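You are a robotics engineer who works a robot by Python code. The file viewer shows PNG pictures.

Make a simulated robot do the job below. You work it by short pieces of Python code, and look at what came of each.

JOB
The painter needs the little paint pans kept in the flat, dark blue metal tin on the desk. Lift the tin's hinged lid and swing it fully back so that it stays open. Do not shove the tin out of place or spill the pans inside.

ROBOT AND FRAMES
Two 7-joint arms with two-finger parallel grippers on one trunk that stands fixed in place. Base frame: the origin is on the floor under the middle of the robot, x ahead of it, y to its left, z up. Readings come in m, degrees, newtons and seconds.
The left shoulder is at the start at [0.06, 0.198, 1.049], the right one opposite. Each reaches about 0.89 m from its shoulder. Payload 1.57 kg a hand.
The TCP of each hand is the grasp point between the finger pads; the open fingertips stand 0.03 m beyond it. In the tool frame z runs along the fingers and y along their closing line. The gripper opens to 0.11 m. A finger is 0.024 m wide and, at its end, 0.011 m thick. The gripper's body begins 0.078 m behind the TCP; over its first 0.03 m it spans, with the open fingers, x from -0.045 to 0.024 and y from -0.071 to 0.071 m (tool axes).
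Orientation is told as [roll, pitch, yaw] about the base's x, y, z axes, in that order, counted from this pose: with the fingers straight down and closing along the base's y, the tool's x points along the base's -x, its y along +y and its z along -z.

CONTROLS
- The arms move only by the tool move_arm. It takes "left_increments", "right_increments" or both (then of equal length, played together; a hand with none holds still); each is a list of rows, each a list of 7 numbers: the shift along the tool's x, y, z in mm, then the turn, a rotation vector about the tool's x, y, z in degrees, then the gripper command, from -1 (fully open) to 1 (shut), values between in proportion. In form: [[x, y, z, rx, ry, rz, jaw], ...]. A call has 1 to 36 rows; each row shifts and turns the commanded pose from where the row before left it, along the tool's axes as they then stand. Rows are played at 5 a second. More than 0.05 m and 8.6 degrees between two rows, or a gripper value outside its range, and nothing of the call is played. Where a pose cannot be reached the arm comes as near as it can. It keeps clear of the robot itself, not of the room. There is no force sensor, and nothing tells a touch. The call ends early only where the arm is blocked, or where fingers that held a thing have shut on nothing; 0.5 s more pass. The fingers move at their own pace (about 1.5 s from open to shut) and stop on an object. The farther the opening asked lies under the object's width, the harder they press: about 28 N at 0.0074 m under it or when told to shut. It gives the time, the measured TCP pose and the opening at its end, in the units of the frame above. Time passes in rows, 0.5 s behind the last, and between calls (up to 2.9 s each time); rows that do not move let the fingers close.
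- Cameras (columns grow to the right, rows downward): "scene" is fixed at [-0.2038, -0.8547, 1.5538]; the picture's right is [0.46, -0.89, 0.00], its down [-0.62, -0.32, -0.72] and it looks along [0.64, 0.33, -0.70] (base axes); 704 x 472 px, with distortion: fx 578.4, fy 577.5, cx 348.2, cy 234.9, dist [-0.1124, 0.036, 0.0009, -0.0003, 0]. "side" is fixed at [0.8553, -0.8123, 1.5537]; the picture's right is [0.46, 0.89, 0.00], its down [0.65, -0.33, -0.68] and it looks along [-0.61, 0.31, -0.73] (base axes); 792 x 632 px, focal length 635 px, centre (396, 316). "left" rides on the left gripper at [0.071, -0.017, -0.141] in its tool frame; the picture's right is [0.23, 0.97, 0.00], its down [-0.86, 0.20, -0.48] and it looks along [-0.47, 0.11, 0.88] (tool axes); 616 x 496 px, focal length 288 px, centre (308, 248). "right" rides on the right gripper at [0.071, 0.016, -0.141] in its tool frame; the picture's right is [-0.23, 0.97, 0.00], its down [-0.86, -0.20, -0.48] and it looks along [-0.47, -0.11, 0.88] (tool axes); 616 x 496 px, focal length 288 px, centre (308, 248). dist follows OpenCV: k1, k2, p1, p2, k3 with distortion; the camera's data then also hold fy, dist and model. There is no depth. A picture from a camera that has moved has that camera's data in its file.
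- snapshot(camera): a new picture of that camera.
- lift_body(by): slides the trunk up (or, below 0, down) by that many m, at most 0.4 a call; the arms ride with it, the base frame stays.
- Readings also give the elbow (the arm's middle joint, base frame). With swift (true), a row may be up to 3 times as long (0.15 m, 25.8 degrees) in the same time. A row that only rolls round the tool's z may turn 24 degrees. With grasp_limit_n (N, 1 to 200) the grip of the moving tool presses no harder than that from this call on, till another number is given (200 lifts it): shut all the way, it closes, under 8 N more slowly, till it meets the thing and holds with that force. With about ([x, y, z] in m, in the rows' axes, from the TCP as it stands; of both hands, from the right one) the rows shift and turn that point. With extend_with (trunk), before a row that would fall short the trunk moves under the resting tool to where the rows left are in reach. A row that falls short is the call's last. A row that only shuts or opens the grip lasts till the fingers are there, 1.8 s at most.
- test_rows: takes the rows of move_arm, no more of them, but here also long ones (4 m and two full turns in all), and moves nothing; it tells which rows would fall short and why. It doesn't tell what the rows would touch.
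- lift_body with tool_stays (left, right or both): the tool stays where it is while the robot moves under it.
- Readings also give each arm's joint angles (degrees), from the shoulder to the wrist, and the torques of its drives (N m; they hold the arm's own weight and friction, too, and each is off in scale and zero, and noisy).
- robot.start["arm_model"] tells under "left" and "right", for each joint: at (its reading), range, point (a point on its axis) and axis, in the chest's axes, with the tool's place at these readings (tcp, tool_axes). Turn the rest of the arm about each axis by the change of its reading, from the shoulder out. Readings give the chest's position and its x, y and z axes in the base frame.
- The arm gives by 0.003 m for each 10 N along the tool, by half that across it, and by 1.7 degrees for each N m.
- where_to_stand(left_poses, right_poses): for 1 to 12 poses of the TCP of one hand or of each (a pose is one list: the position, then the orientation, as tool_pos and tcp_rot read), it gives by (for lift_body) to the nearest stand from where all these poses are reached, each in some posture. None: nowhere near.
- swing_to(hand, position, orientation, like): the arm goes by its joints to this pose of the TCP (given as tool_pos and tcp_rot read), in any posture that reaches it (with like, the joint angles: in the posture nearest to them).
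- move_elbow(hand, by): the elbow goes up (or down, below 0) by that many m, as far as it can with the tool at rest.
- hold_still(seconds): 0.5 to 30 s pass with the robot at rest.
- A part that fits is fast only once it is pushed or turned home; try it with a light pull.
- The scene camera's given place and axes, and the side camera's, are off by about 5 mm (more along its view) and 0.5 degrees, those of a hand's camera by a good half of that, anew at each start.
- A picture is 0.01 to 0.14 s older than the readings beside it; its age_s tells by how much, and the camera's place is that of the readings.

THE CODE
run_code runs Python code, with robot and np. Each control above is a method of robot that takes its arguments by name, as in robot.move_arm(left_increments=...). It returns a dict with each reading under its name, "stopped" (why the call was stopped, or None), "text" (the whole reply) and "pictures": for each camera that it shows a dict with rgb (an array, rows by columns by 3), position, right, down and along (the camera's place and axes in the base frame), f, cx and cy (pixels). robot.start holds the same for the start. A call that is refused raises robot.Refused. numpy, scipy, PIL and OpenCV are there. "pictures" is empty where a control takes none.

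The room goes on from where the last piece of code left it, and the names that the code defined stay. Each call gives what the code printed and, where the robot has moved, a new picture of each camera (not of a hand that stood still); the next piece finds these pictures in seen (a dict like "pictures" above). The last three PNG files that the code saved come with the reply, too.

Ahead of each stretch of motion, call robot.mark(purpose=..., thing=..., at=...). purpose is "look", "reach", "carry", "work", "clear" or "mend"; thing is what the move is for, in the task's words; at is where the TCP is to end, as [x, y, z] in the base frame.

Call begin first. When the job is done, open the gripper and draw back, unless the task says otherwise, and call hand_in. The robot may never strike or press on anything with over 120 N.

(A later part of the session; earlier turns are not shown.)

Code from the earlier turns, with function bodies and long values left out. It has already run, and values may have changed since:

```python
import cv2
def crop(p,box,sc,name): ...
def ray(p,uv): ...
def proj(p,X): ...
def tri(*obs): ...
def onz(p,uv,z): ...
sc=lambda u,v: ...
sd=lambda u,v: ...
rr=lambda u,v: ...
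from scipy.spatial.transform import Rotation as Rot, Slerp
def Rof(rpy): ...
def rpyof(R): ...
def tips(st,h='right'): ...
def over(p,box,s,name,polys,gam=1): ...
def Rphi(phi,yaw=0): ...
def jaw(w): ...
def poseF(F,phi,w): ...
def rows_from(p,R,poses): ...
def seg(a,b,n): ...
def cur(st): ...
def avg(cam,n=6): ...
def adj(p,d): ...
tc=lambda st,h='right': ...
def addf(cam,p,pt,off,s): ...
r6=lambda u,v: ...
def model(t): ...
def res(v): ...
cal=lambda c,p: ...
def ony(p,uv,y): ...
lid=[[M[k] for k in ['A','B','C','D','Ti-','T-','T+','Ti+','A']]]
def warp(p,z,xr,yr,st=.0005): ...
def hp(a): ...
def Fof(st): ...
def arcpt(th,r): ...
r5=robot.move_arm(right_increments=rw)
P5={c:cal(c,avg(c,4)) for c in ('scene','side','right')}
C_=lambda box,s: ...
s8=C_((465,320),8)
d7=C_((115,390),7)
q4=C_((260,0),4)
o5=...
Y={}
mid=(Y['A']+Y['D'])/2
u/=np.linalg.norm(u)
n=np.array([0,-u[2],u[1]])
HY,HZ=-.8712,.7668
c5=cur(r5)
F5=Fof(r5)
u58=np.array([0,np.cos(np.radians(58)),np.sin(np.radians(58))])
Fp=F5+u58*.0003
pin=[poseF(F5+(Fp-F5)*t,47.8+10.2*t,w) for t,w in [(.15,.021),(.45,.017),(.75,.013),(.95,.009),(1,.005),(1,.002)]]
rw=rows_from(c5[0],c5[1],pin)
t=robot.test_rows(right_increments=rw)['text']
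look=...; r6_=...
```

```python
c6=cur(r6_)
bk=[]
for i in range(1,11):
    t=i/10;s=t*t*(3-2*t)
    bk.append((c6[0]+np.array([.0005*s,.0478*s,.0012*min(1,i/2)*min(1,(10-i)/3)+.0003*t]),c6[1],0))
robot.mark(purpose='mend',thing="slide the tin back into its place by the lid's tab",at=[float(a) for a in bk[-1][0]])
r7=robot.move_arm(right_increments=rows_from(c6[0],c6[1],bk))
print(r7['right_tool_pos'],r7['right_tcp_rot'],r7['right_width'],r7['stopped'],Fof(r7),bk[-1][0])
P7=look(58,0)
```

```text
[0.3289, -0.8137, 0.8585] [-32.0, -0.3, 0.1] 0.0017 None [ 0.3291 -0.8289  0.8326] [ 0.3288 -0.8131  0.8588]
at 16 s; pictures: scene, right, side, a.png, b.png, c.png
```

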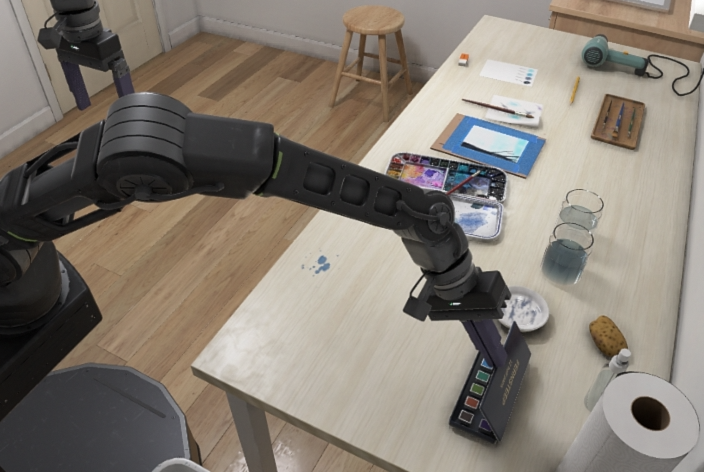

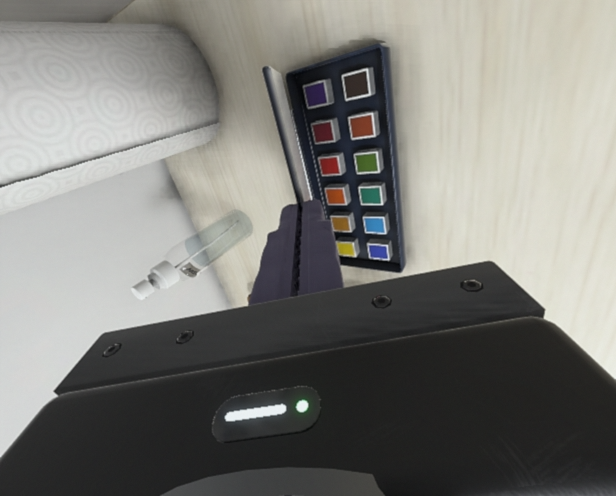

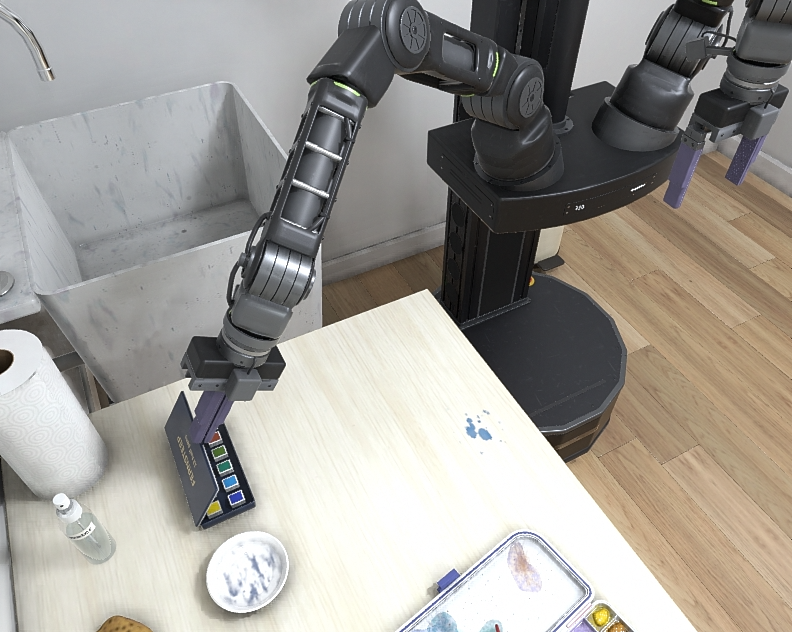

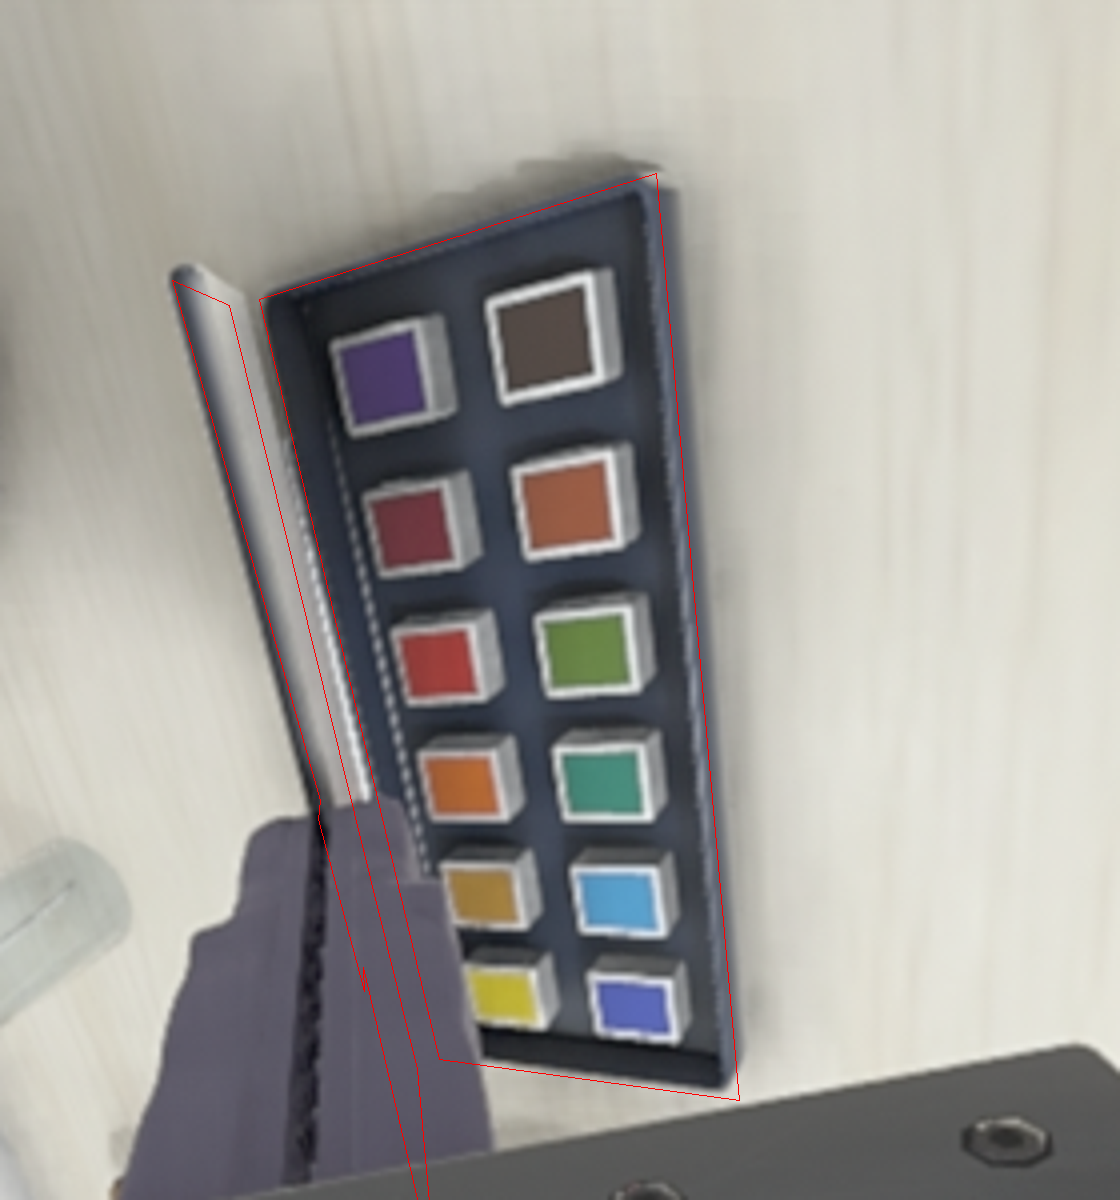

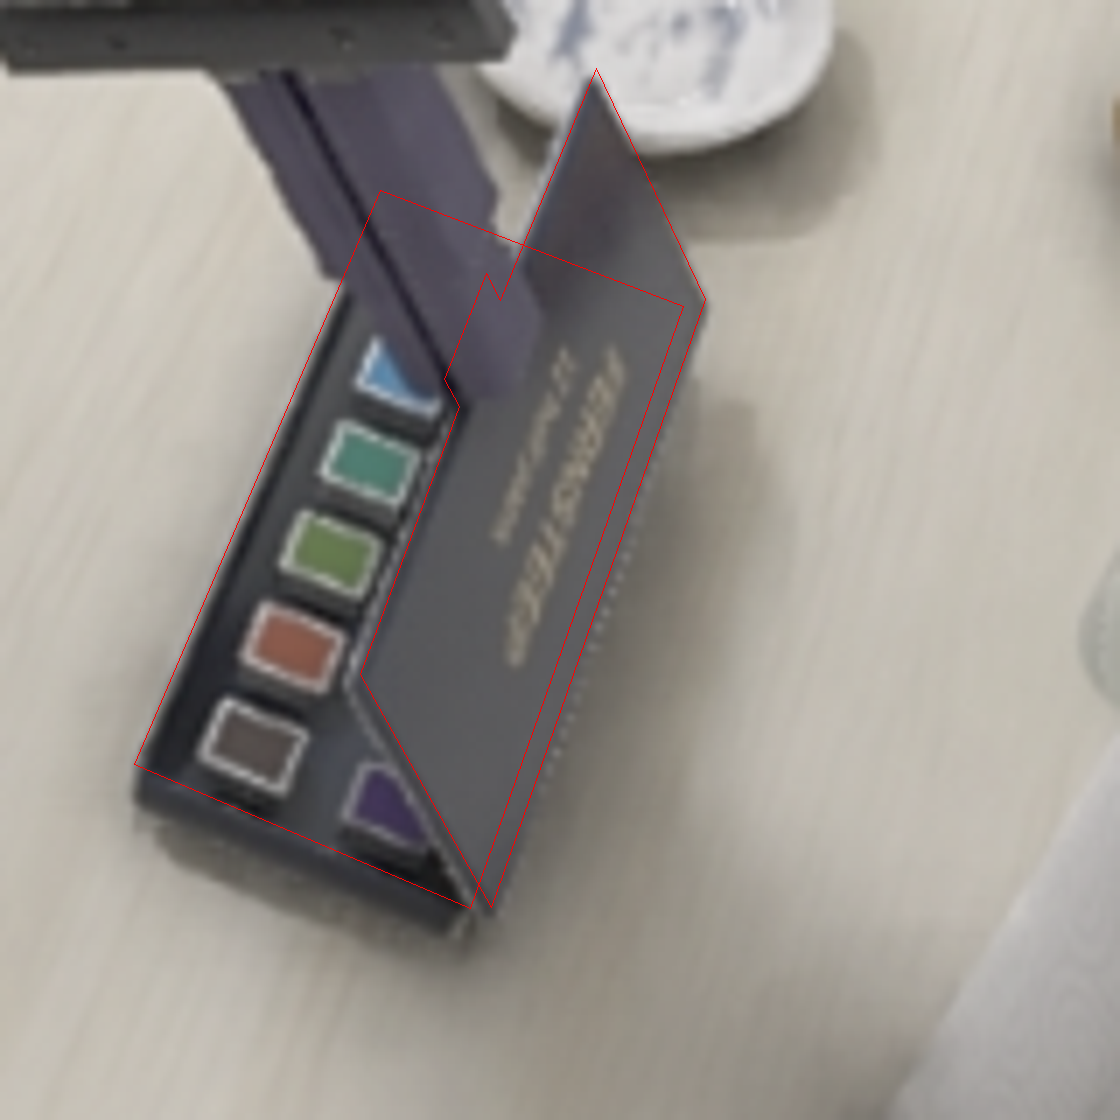

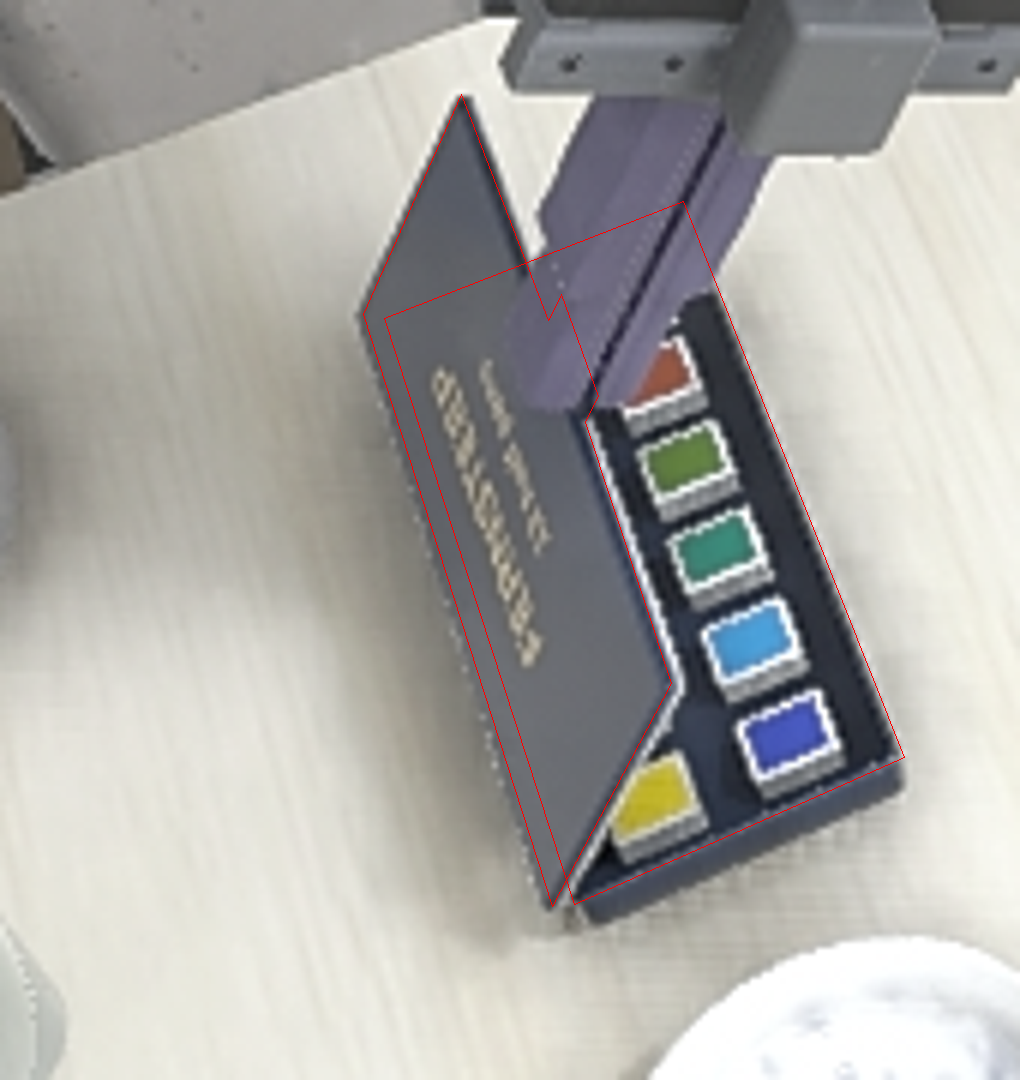

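```python
def arc2(th,r,hy=-.8720): return np.array([.3292,hy+r*np.cos(np.radians(th)),HZ+r*np.sin(np.radians(th))])
def polar(F,hy=-.8720): return np.degrees(np.arctan2(F[2]-HZ,F[1]-hy)),np.hypot(F[2]-HZ,F[1]-hy)
c7=cur(r7);print(polar(Fof(r7)))
W2=.0075
sw=[poseF(arc2(t,r),ph,W2) for t,r,ph in [(56,.0788,58),(59,.0793,58),(63,.0798,57.5),(67,.0802,57),(71,.0805,56.5),(74,.0807,56),(76,.0807,56)]]
rw=[[0,0,0,0,0,0,jaw(W2)]]+rows_from(c7[0],c7[1],sw)
robot.mark(purpose='work',thing="swing the tin's hinged lid back",at=[float(a) for a in sw[-1][0]])
r8=robot.move_arm(right_increments=rw)
print(r8['right_tool_pos'],r8['right_tcp_rot'],r8['right_width'],r8['stopped'],Fof(r8),polar(Fof(r8)))
P8=look(polar(Fof(r8))[0]+1,-.0008)
```

```text
(np.float64(56.76364641897655), np.float64(0.07867905906491779))
[0.3304, -0.8386, 0.8737] [-34.0, 0.5, -0.4] 0.0068 None [ 0.3301 -0.8526  0.8469] (np.float64(76.35964204320571), np.float64(0.0824542476776545))
at 18 s; pictures: scene, right, side, a.png, b.png, c.png
```

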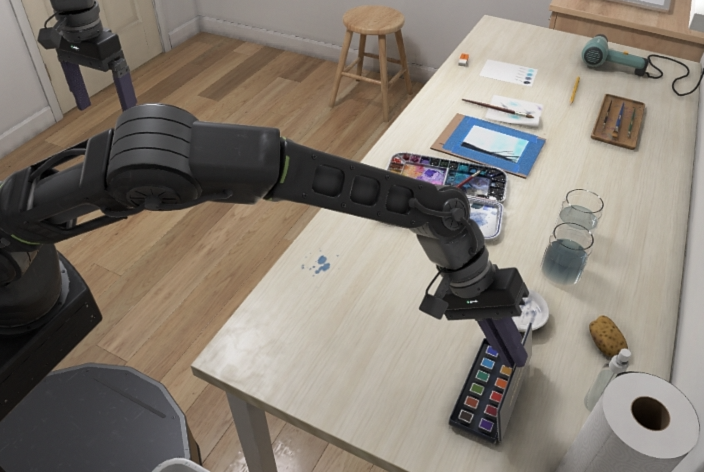

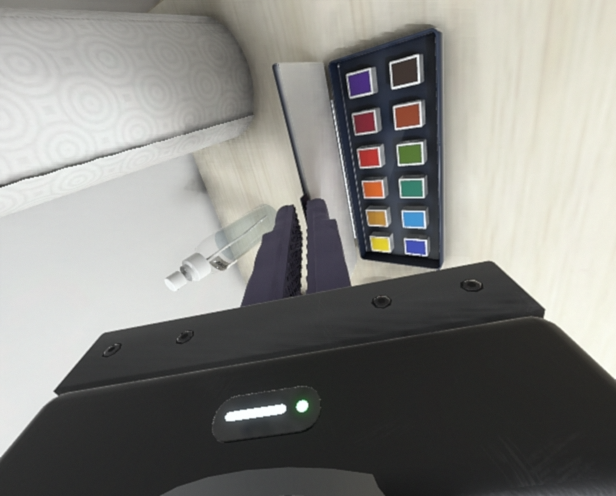

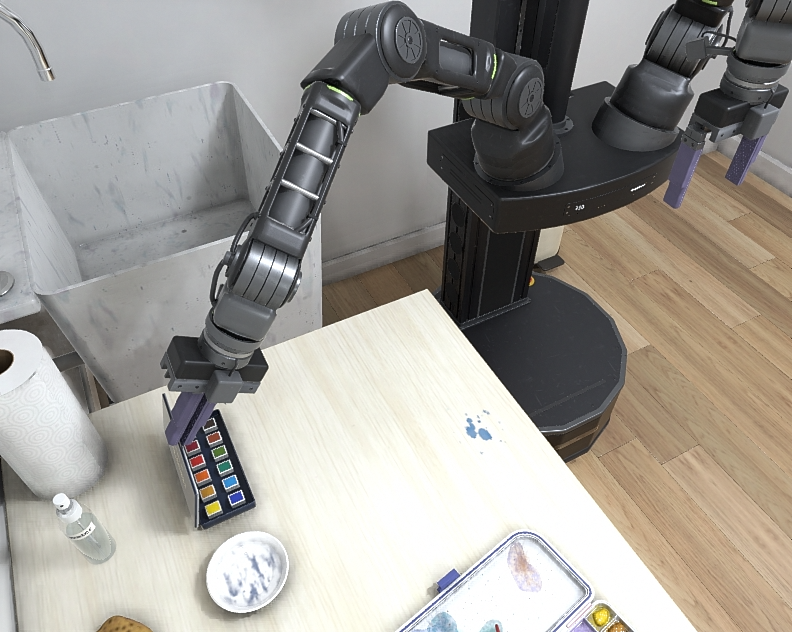

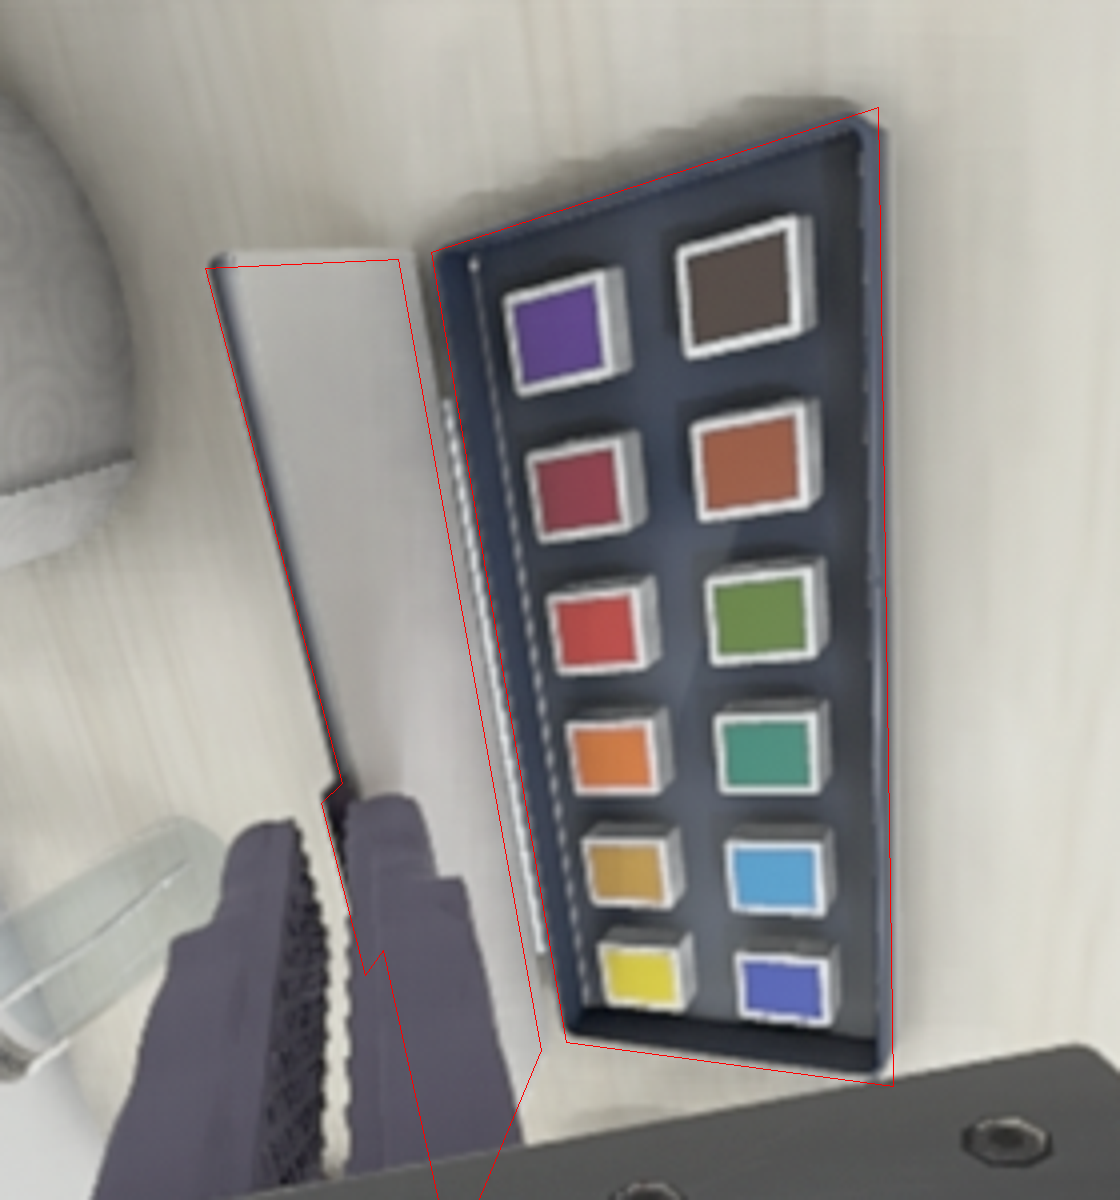

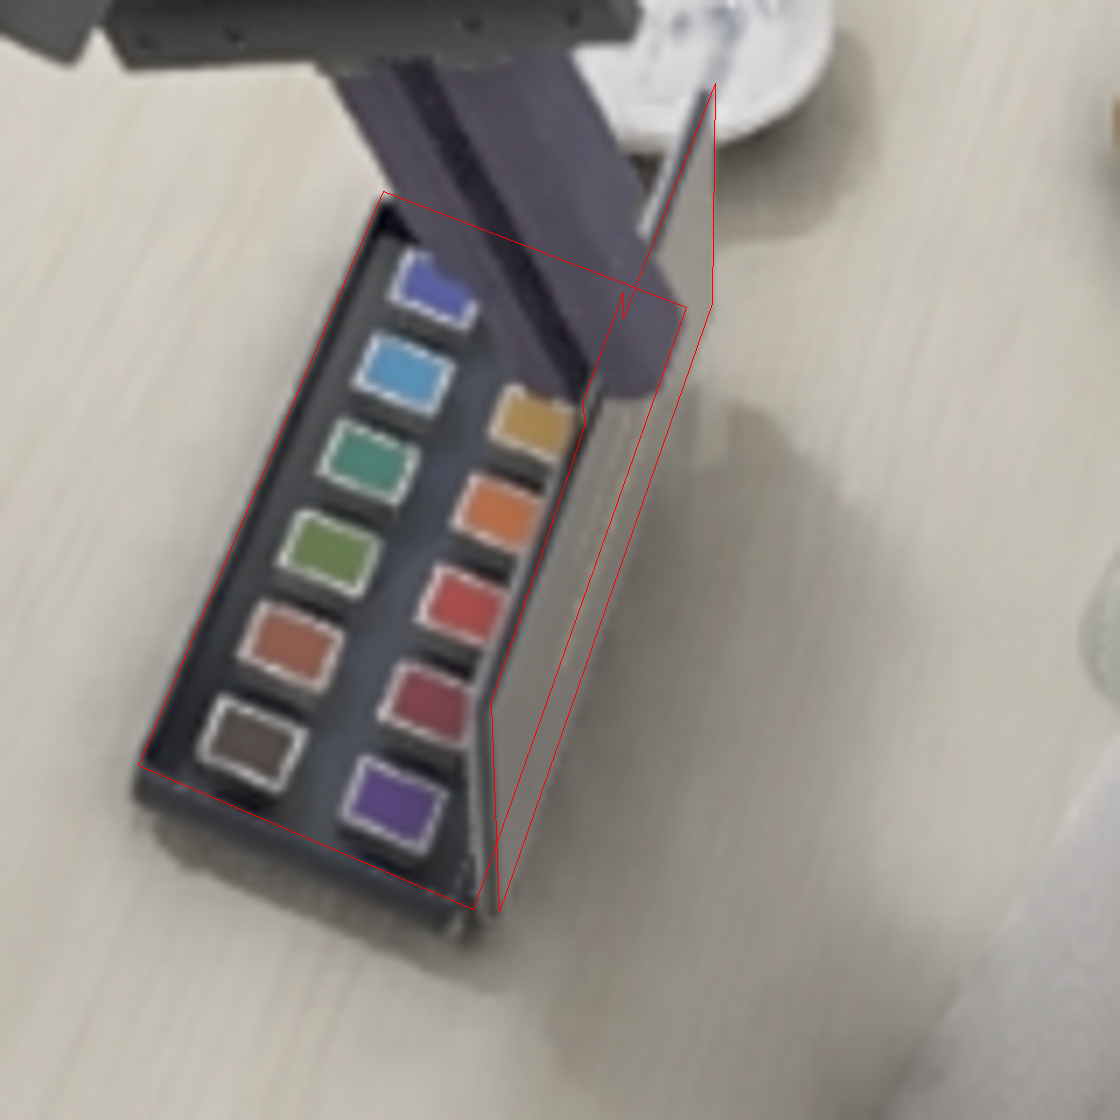

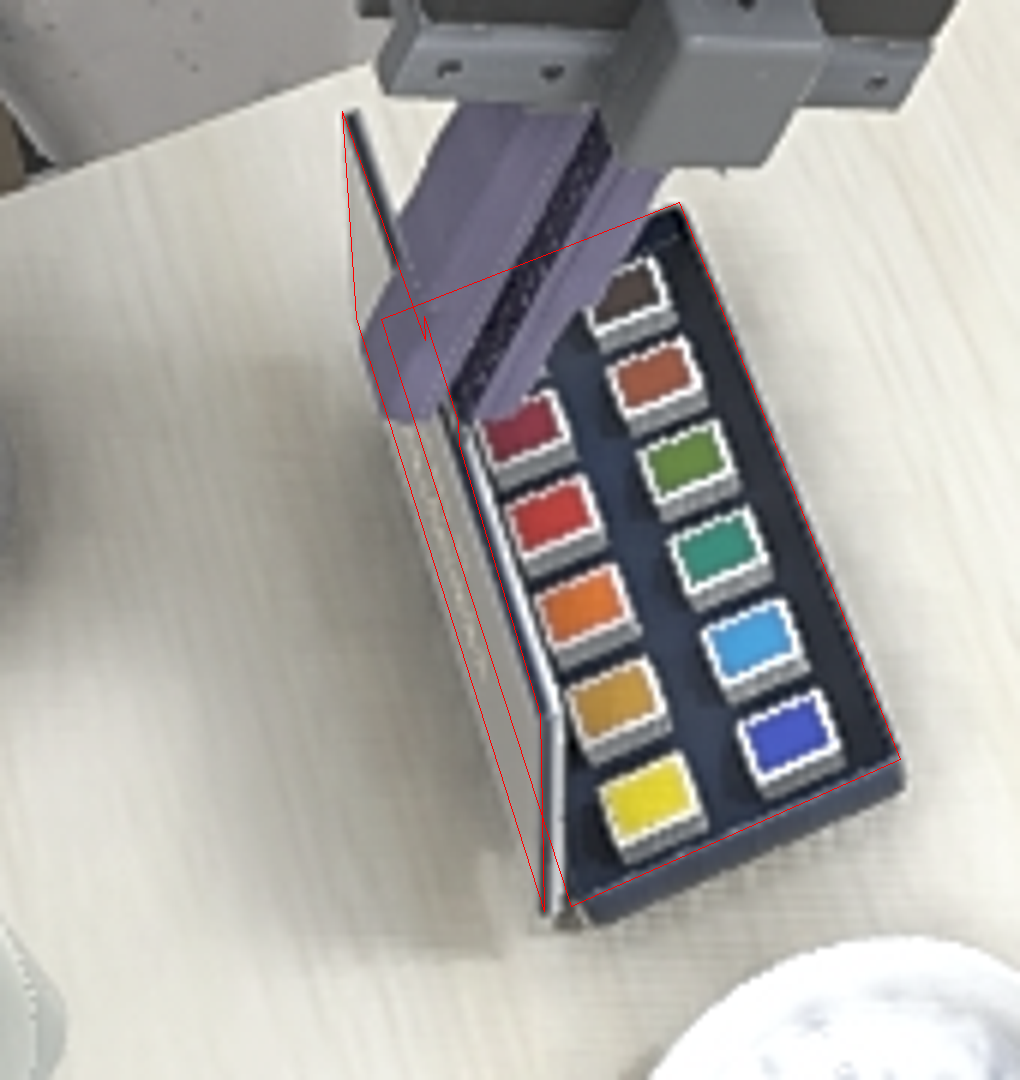

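```python
c8=cur(r8);W3=c8[2]
sw=[poseF(arc2(t,r,-.8714),ph,W3) for t,r,ph in [(78.5,.0821,55.8),(82,.0817,55.4),(86,.0814,55),(90,.0812,54.6),(94,.081,54.3),(97,.081,54.1),(99,.081,54)]]
rw=rows_from(c8[0],c8[1],sw)
for r_ in rw:r_[6]=jaw(W2)
t=robot.test_rows(right_increments=rw)['text'];print(t)
if 'every row' in t:
    robot.mark(purpose='work',thing="swing the tin's hinged lid back",at=[float(a) for a in sw[-1][0]])
    r9=robot.move_arm(right_increments=rw)
    print(r9['right_tool_pos'],r9['right_tcp_rot'],r9['right_width'],r9['stopped'],Fof(r9),polar(Fof(r9),-.8714),r9['right_joint angles'])
    P9=look(polar(Fof(r9),-.8714)[0]+.5,-.0002)
```

```text
every row is in reach
[0.3288, -0.8682, 0.8723] [-35.6, -0.4, 0.1] 0.0068 None [ 0.329  -0.8829  0.8459] (np.float64(98.26824668652436), np.float64(0.07995952993917174)) [72.5, 39.3, 20.1, 61.2, -58.7, 40.9, -30.3]
at 20 s; pictures: scene, right, side, a.png, b.png, c.png
```

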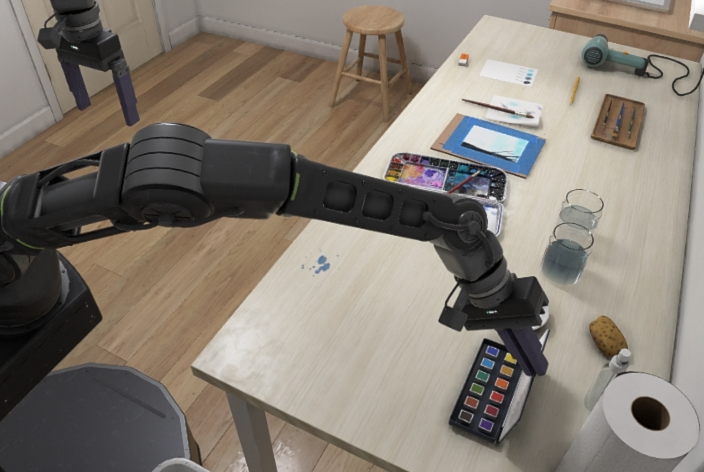

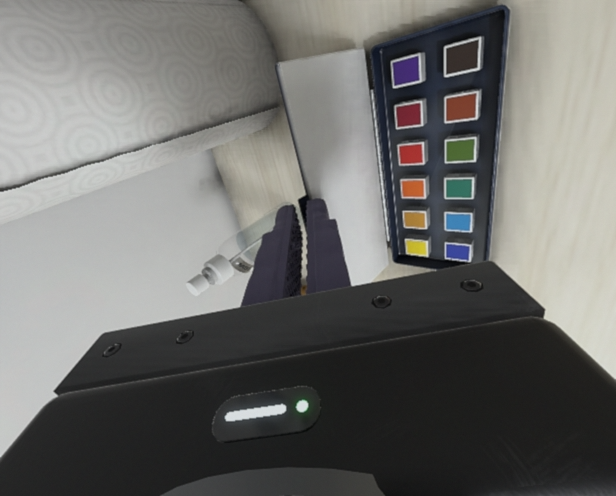

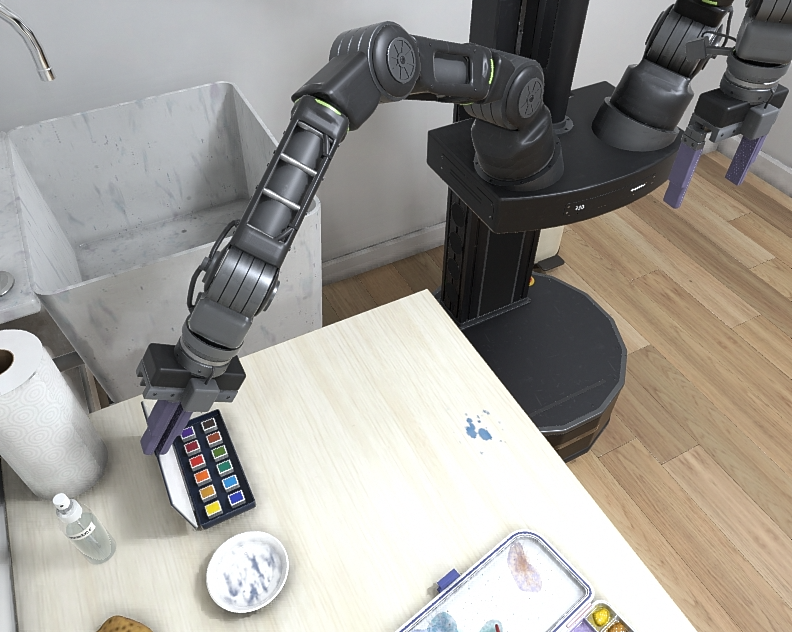

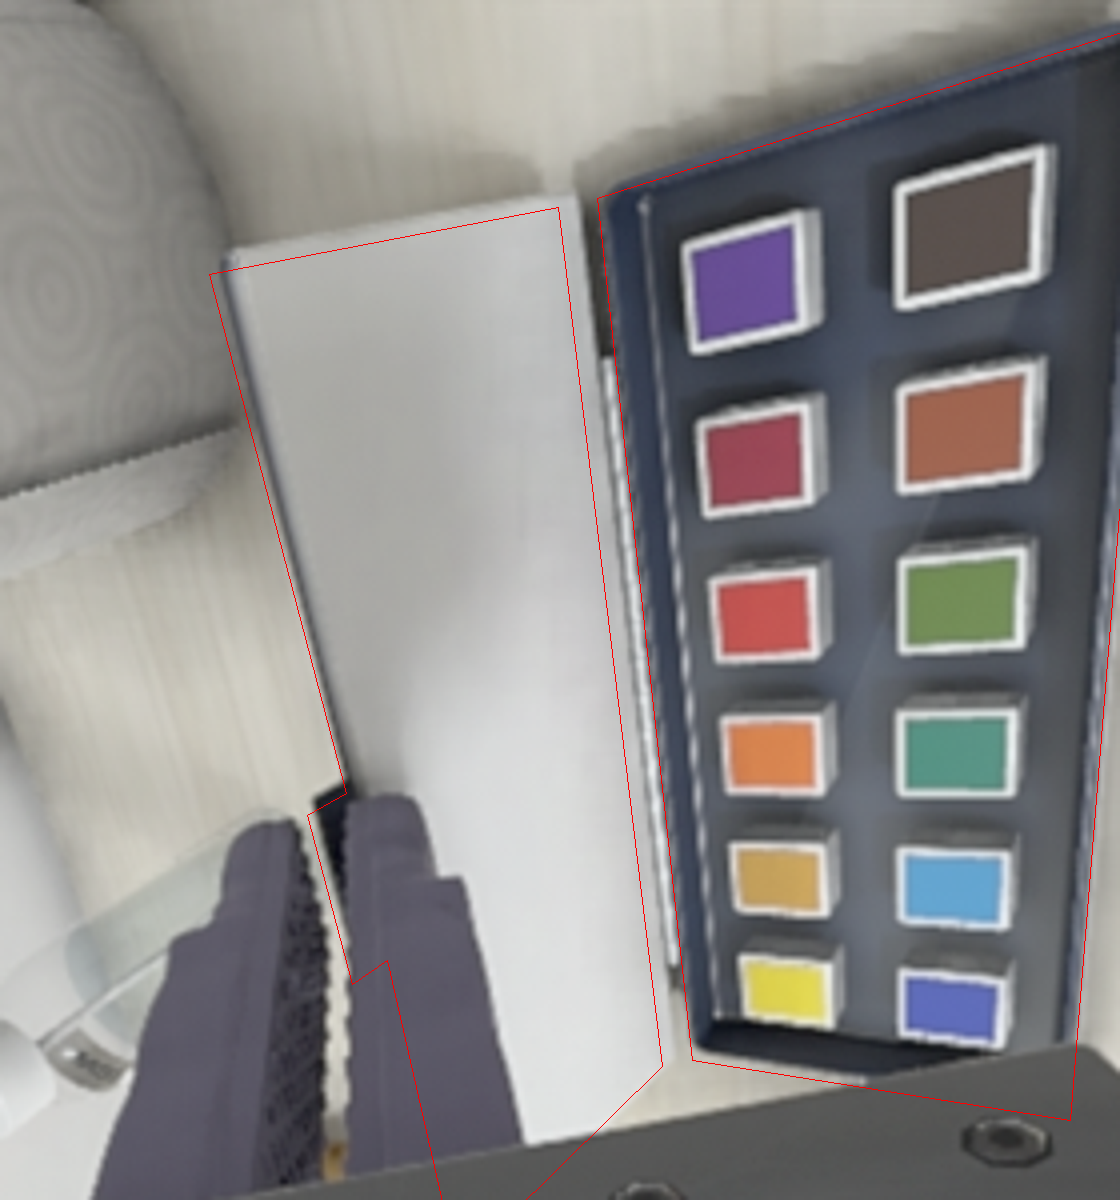

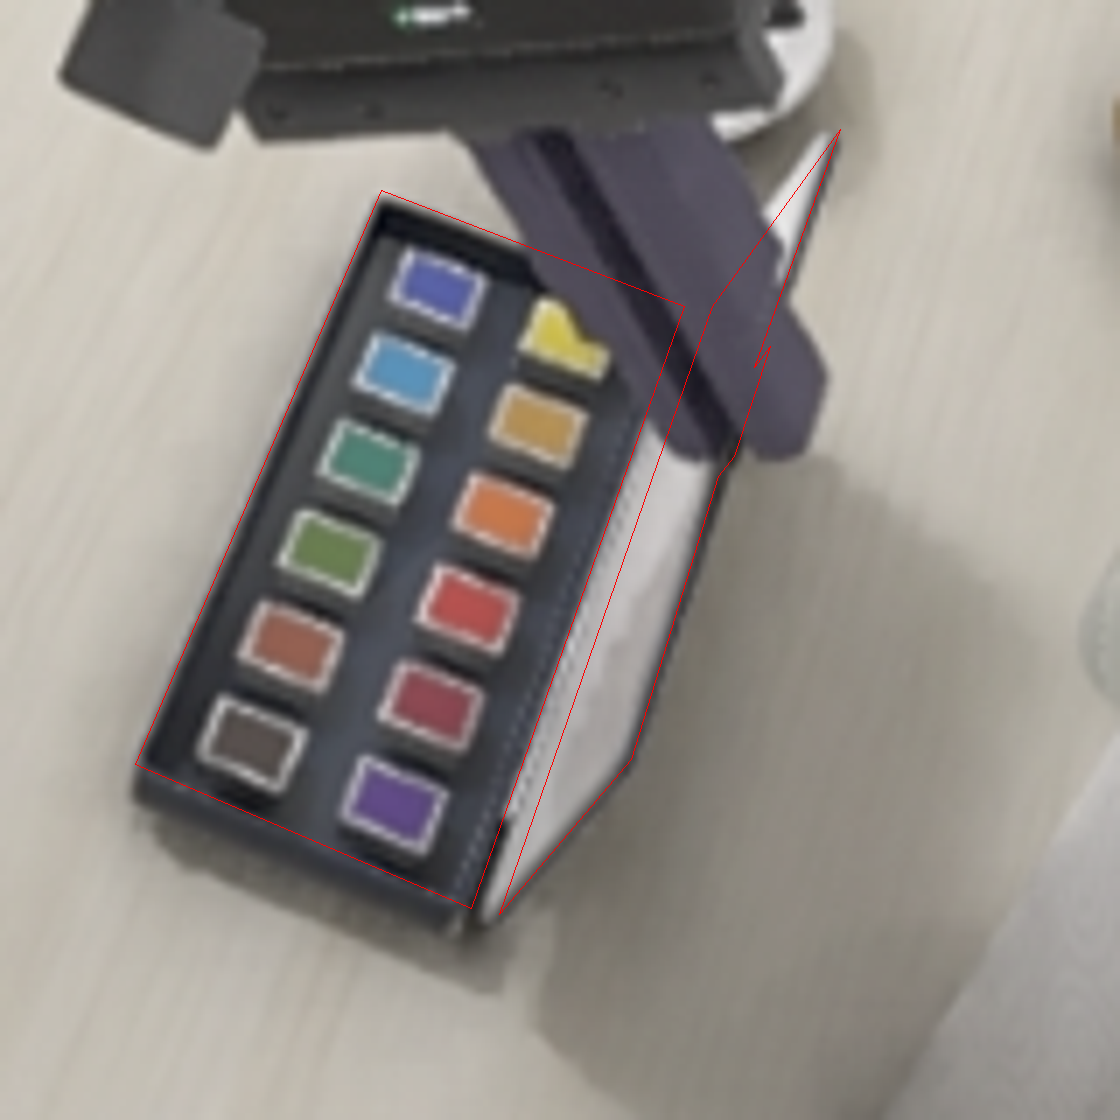

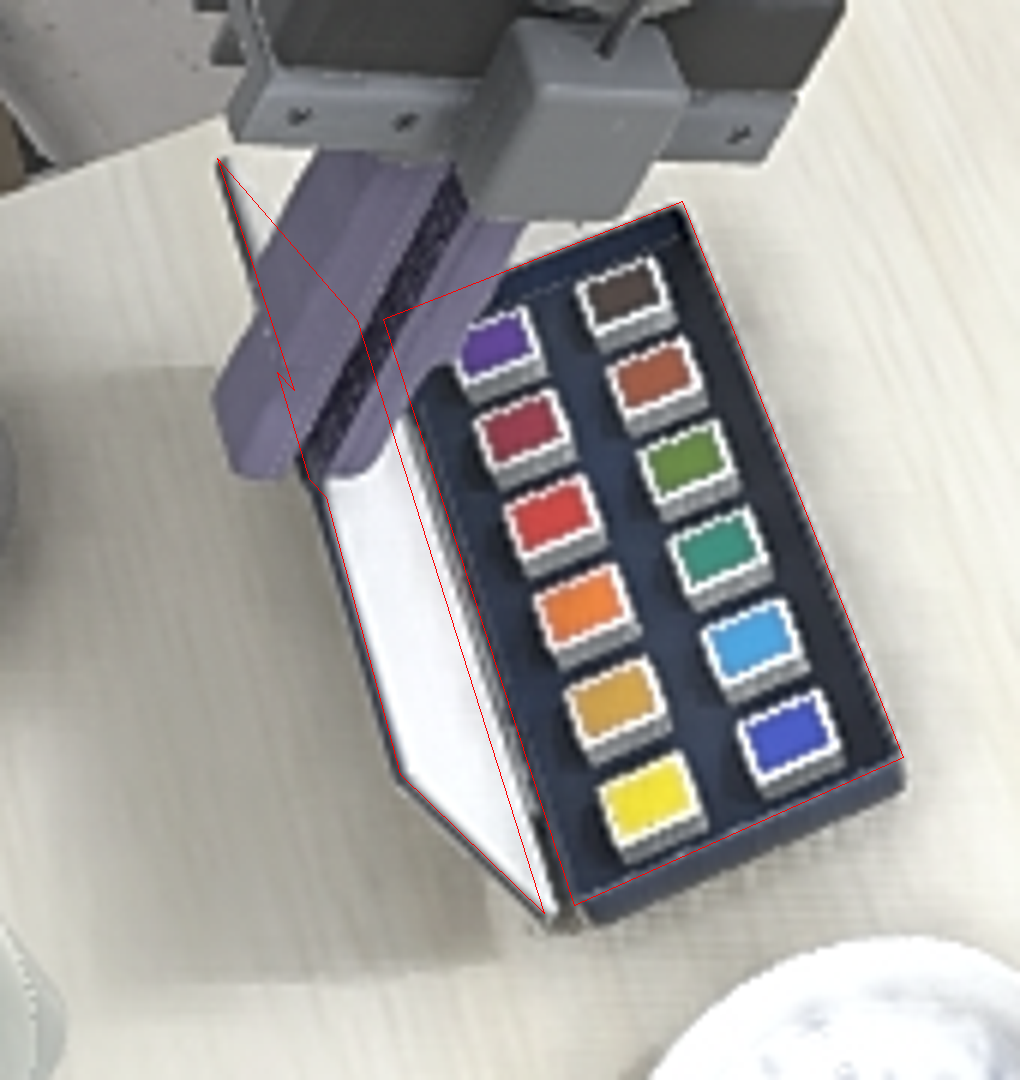

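```python
def shift(a,b,box):
    g=lambda p:cv2.GaussianBlur(p['rgb'].astype(np.float32).mean(2),(0,0),.8)
    x0,y0,x1,y1=box;T_=g(a)[y0:y1,x0:x1];Wm=np.array([[1,0,x0],[0,1,y0]],np.float32)
    m=cv2.matchTemplate(g(b)[y0-10:y1+10,x0-10:x1+10],T_,cv2.TM_CCOEFF_NORMED);loc=cv2.minMaxLoc(m)[3];Wm[:,2]+=np.array(loc)-10
    cc,Wm=cv2.findTransformECC(T_,g(b),Wm,cv2.MOTION_TRANSLATION,(3,50,1e-5),None,1);return Wm[:,2]-[x0,y0]
def bshift(Q,ref): return shift(ref['side'],Q['side'],(222,485,262,520)),shift(ref['scene'],Q['scene'],(446,400,478,432))
def lidangle(Q):
    ths=np.arange(92,186,.5);sc_=np.zeros(len(ths))
    for c,xs in (('side',np.linspace(.36,.41,25)),('scene',np.linspace(.25,.30,25))):
        g=Q[c]['rgb'].astype(np.float32).mean(2)
        for i,th in enumerate(ths):
            def val(r):
                q=arc2(th,r,-.8714);uv=proj(Q[c],np.c_[xs,np.full(25,q[1]),np.full(25,q[2])]).astype(np.float32)
                return cv2.remap(g,uv[None,:,0],uv[None,:,1],cv2.INTER_LINEAR).mean()
            sc_[i]+=val(.068)-val(.078)
    return ths[np.argmax(sc_)]
print(bshift(P9,P8),bshift(P9,P7),lidangle(P9))
st=r9;a0=lidangle(P9)-polar(Fof(r9),-.8714)[0]
for tgt in [104,109,114]:
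    c=cur(st);t0,rr0=polar(Fof(st),-.8714)
    sw=[poseF(arc2(t0+(tgt-t0)*s,rr0+(.0812-rr0)*s,-.8714),float(np.interp(t0+(tgt-t0)*s,[99,120,135],[54.4,49.5,45])),c[2]) for s in (.35,.75,1)]
    rw=rows_from(c[0],c[1],sw)
    for r_ in rw:r_[6]=jaw(W2)
    robot.mark(purpose='work',thing="ease the tin's hinged lid fully back to its stop",at=[float(a) for a in sw[-1][0]])
    st=robot.move_arm(right_increments=rw)
    Q={k:cal(k,avg(k,1)) for k in ('scene','side')}
    bs=bshift(Q,P9);la=lidangle(Q)-a0;fa=polar(Fof(st),-.8714)
    print(tgt,fa,la,bs,st['stopped'])
    if max(np.linalg.norm(b) for b in bs)>.4 or abs(la-fa[0])>3 or st['stopped']:break
P10=look(la+.5,-.0002)
```

```text
(array([-0.0253,  0.0197]), array([-0.0135, -0.0187])) (array([0.1465, 0.1032]), array([-0.3482, -0.331 ])) 100.5
104 (np.float64(104.29197703360109), np.float64(0.0799220683563043)) 104.26824668652436 (array([0.0013, 0.0059]), array([0.0105, 0.0326])) None
109 (np.float64(109.00707940389238), np.float64(0.08126008493289945)) 107.76824668652436 (array([0.023 , 0.0244]), array([0.0193, 0.0359])) None
114 (np.float64(113.01363424417256), np.float64(0.08151926651089415)) 112.76824668652436 (array([0.0243, 0.0201]), array([0.0181, 0.0358])) None
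at 23 s; pictures: scene, right, side, a.png, b.png, c.png
```

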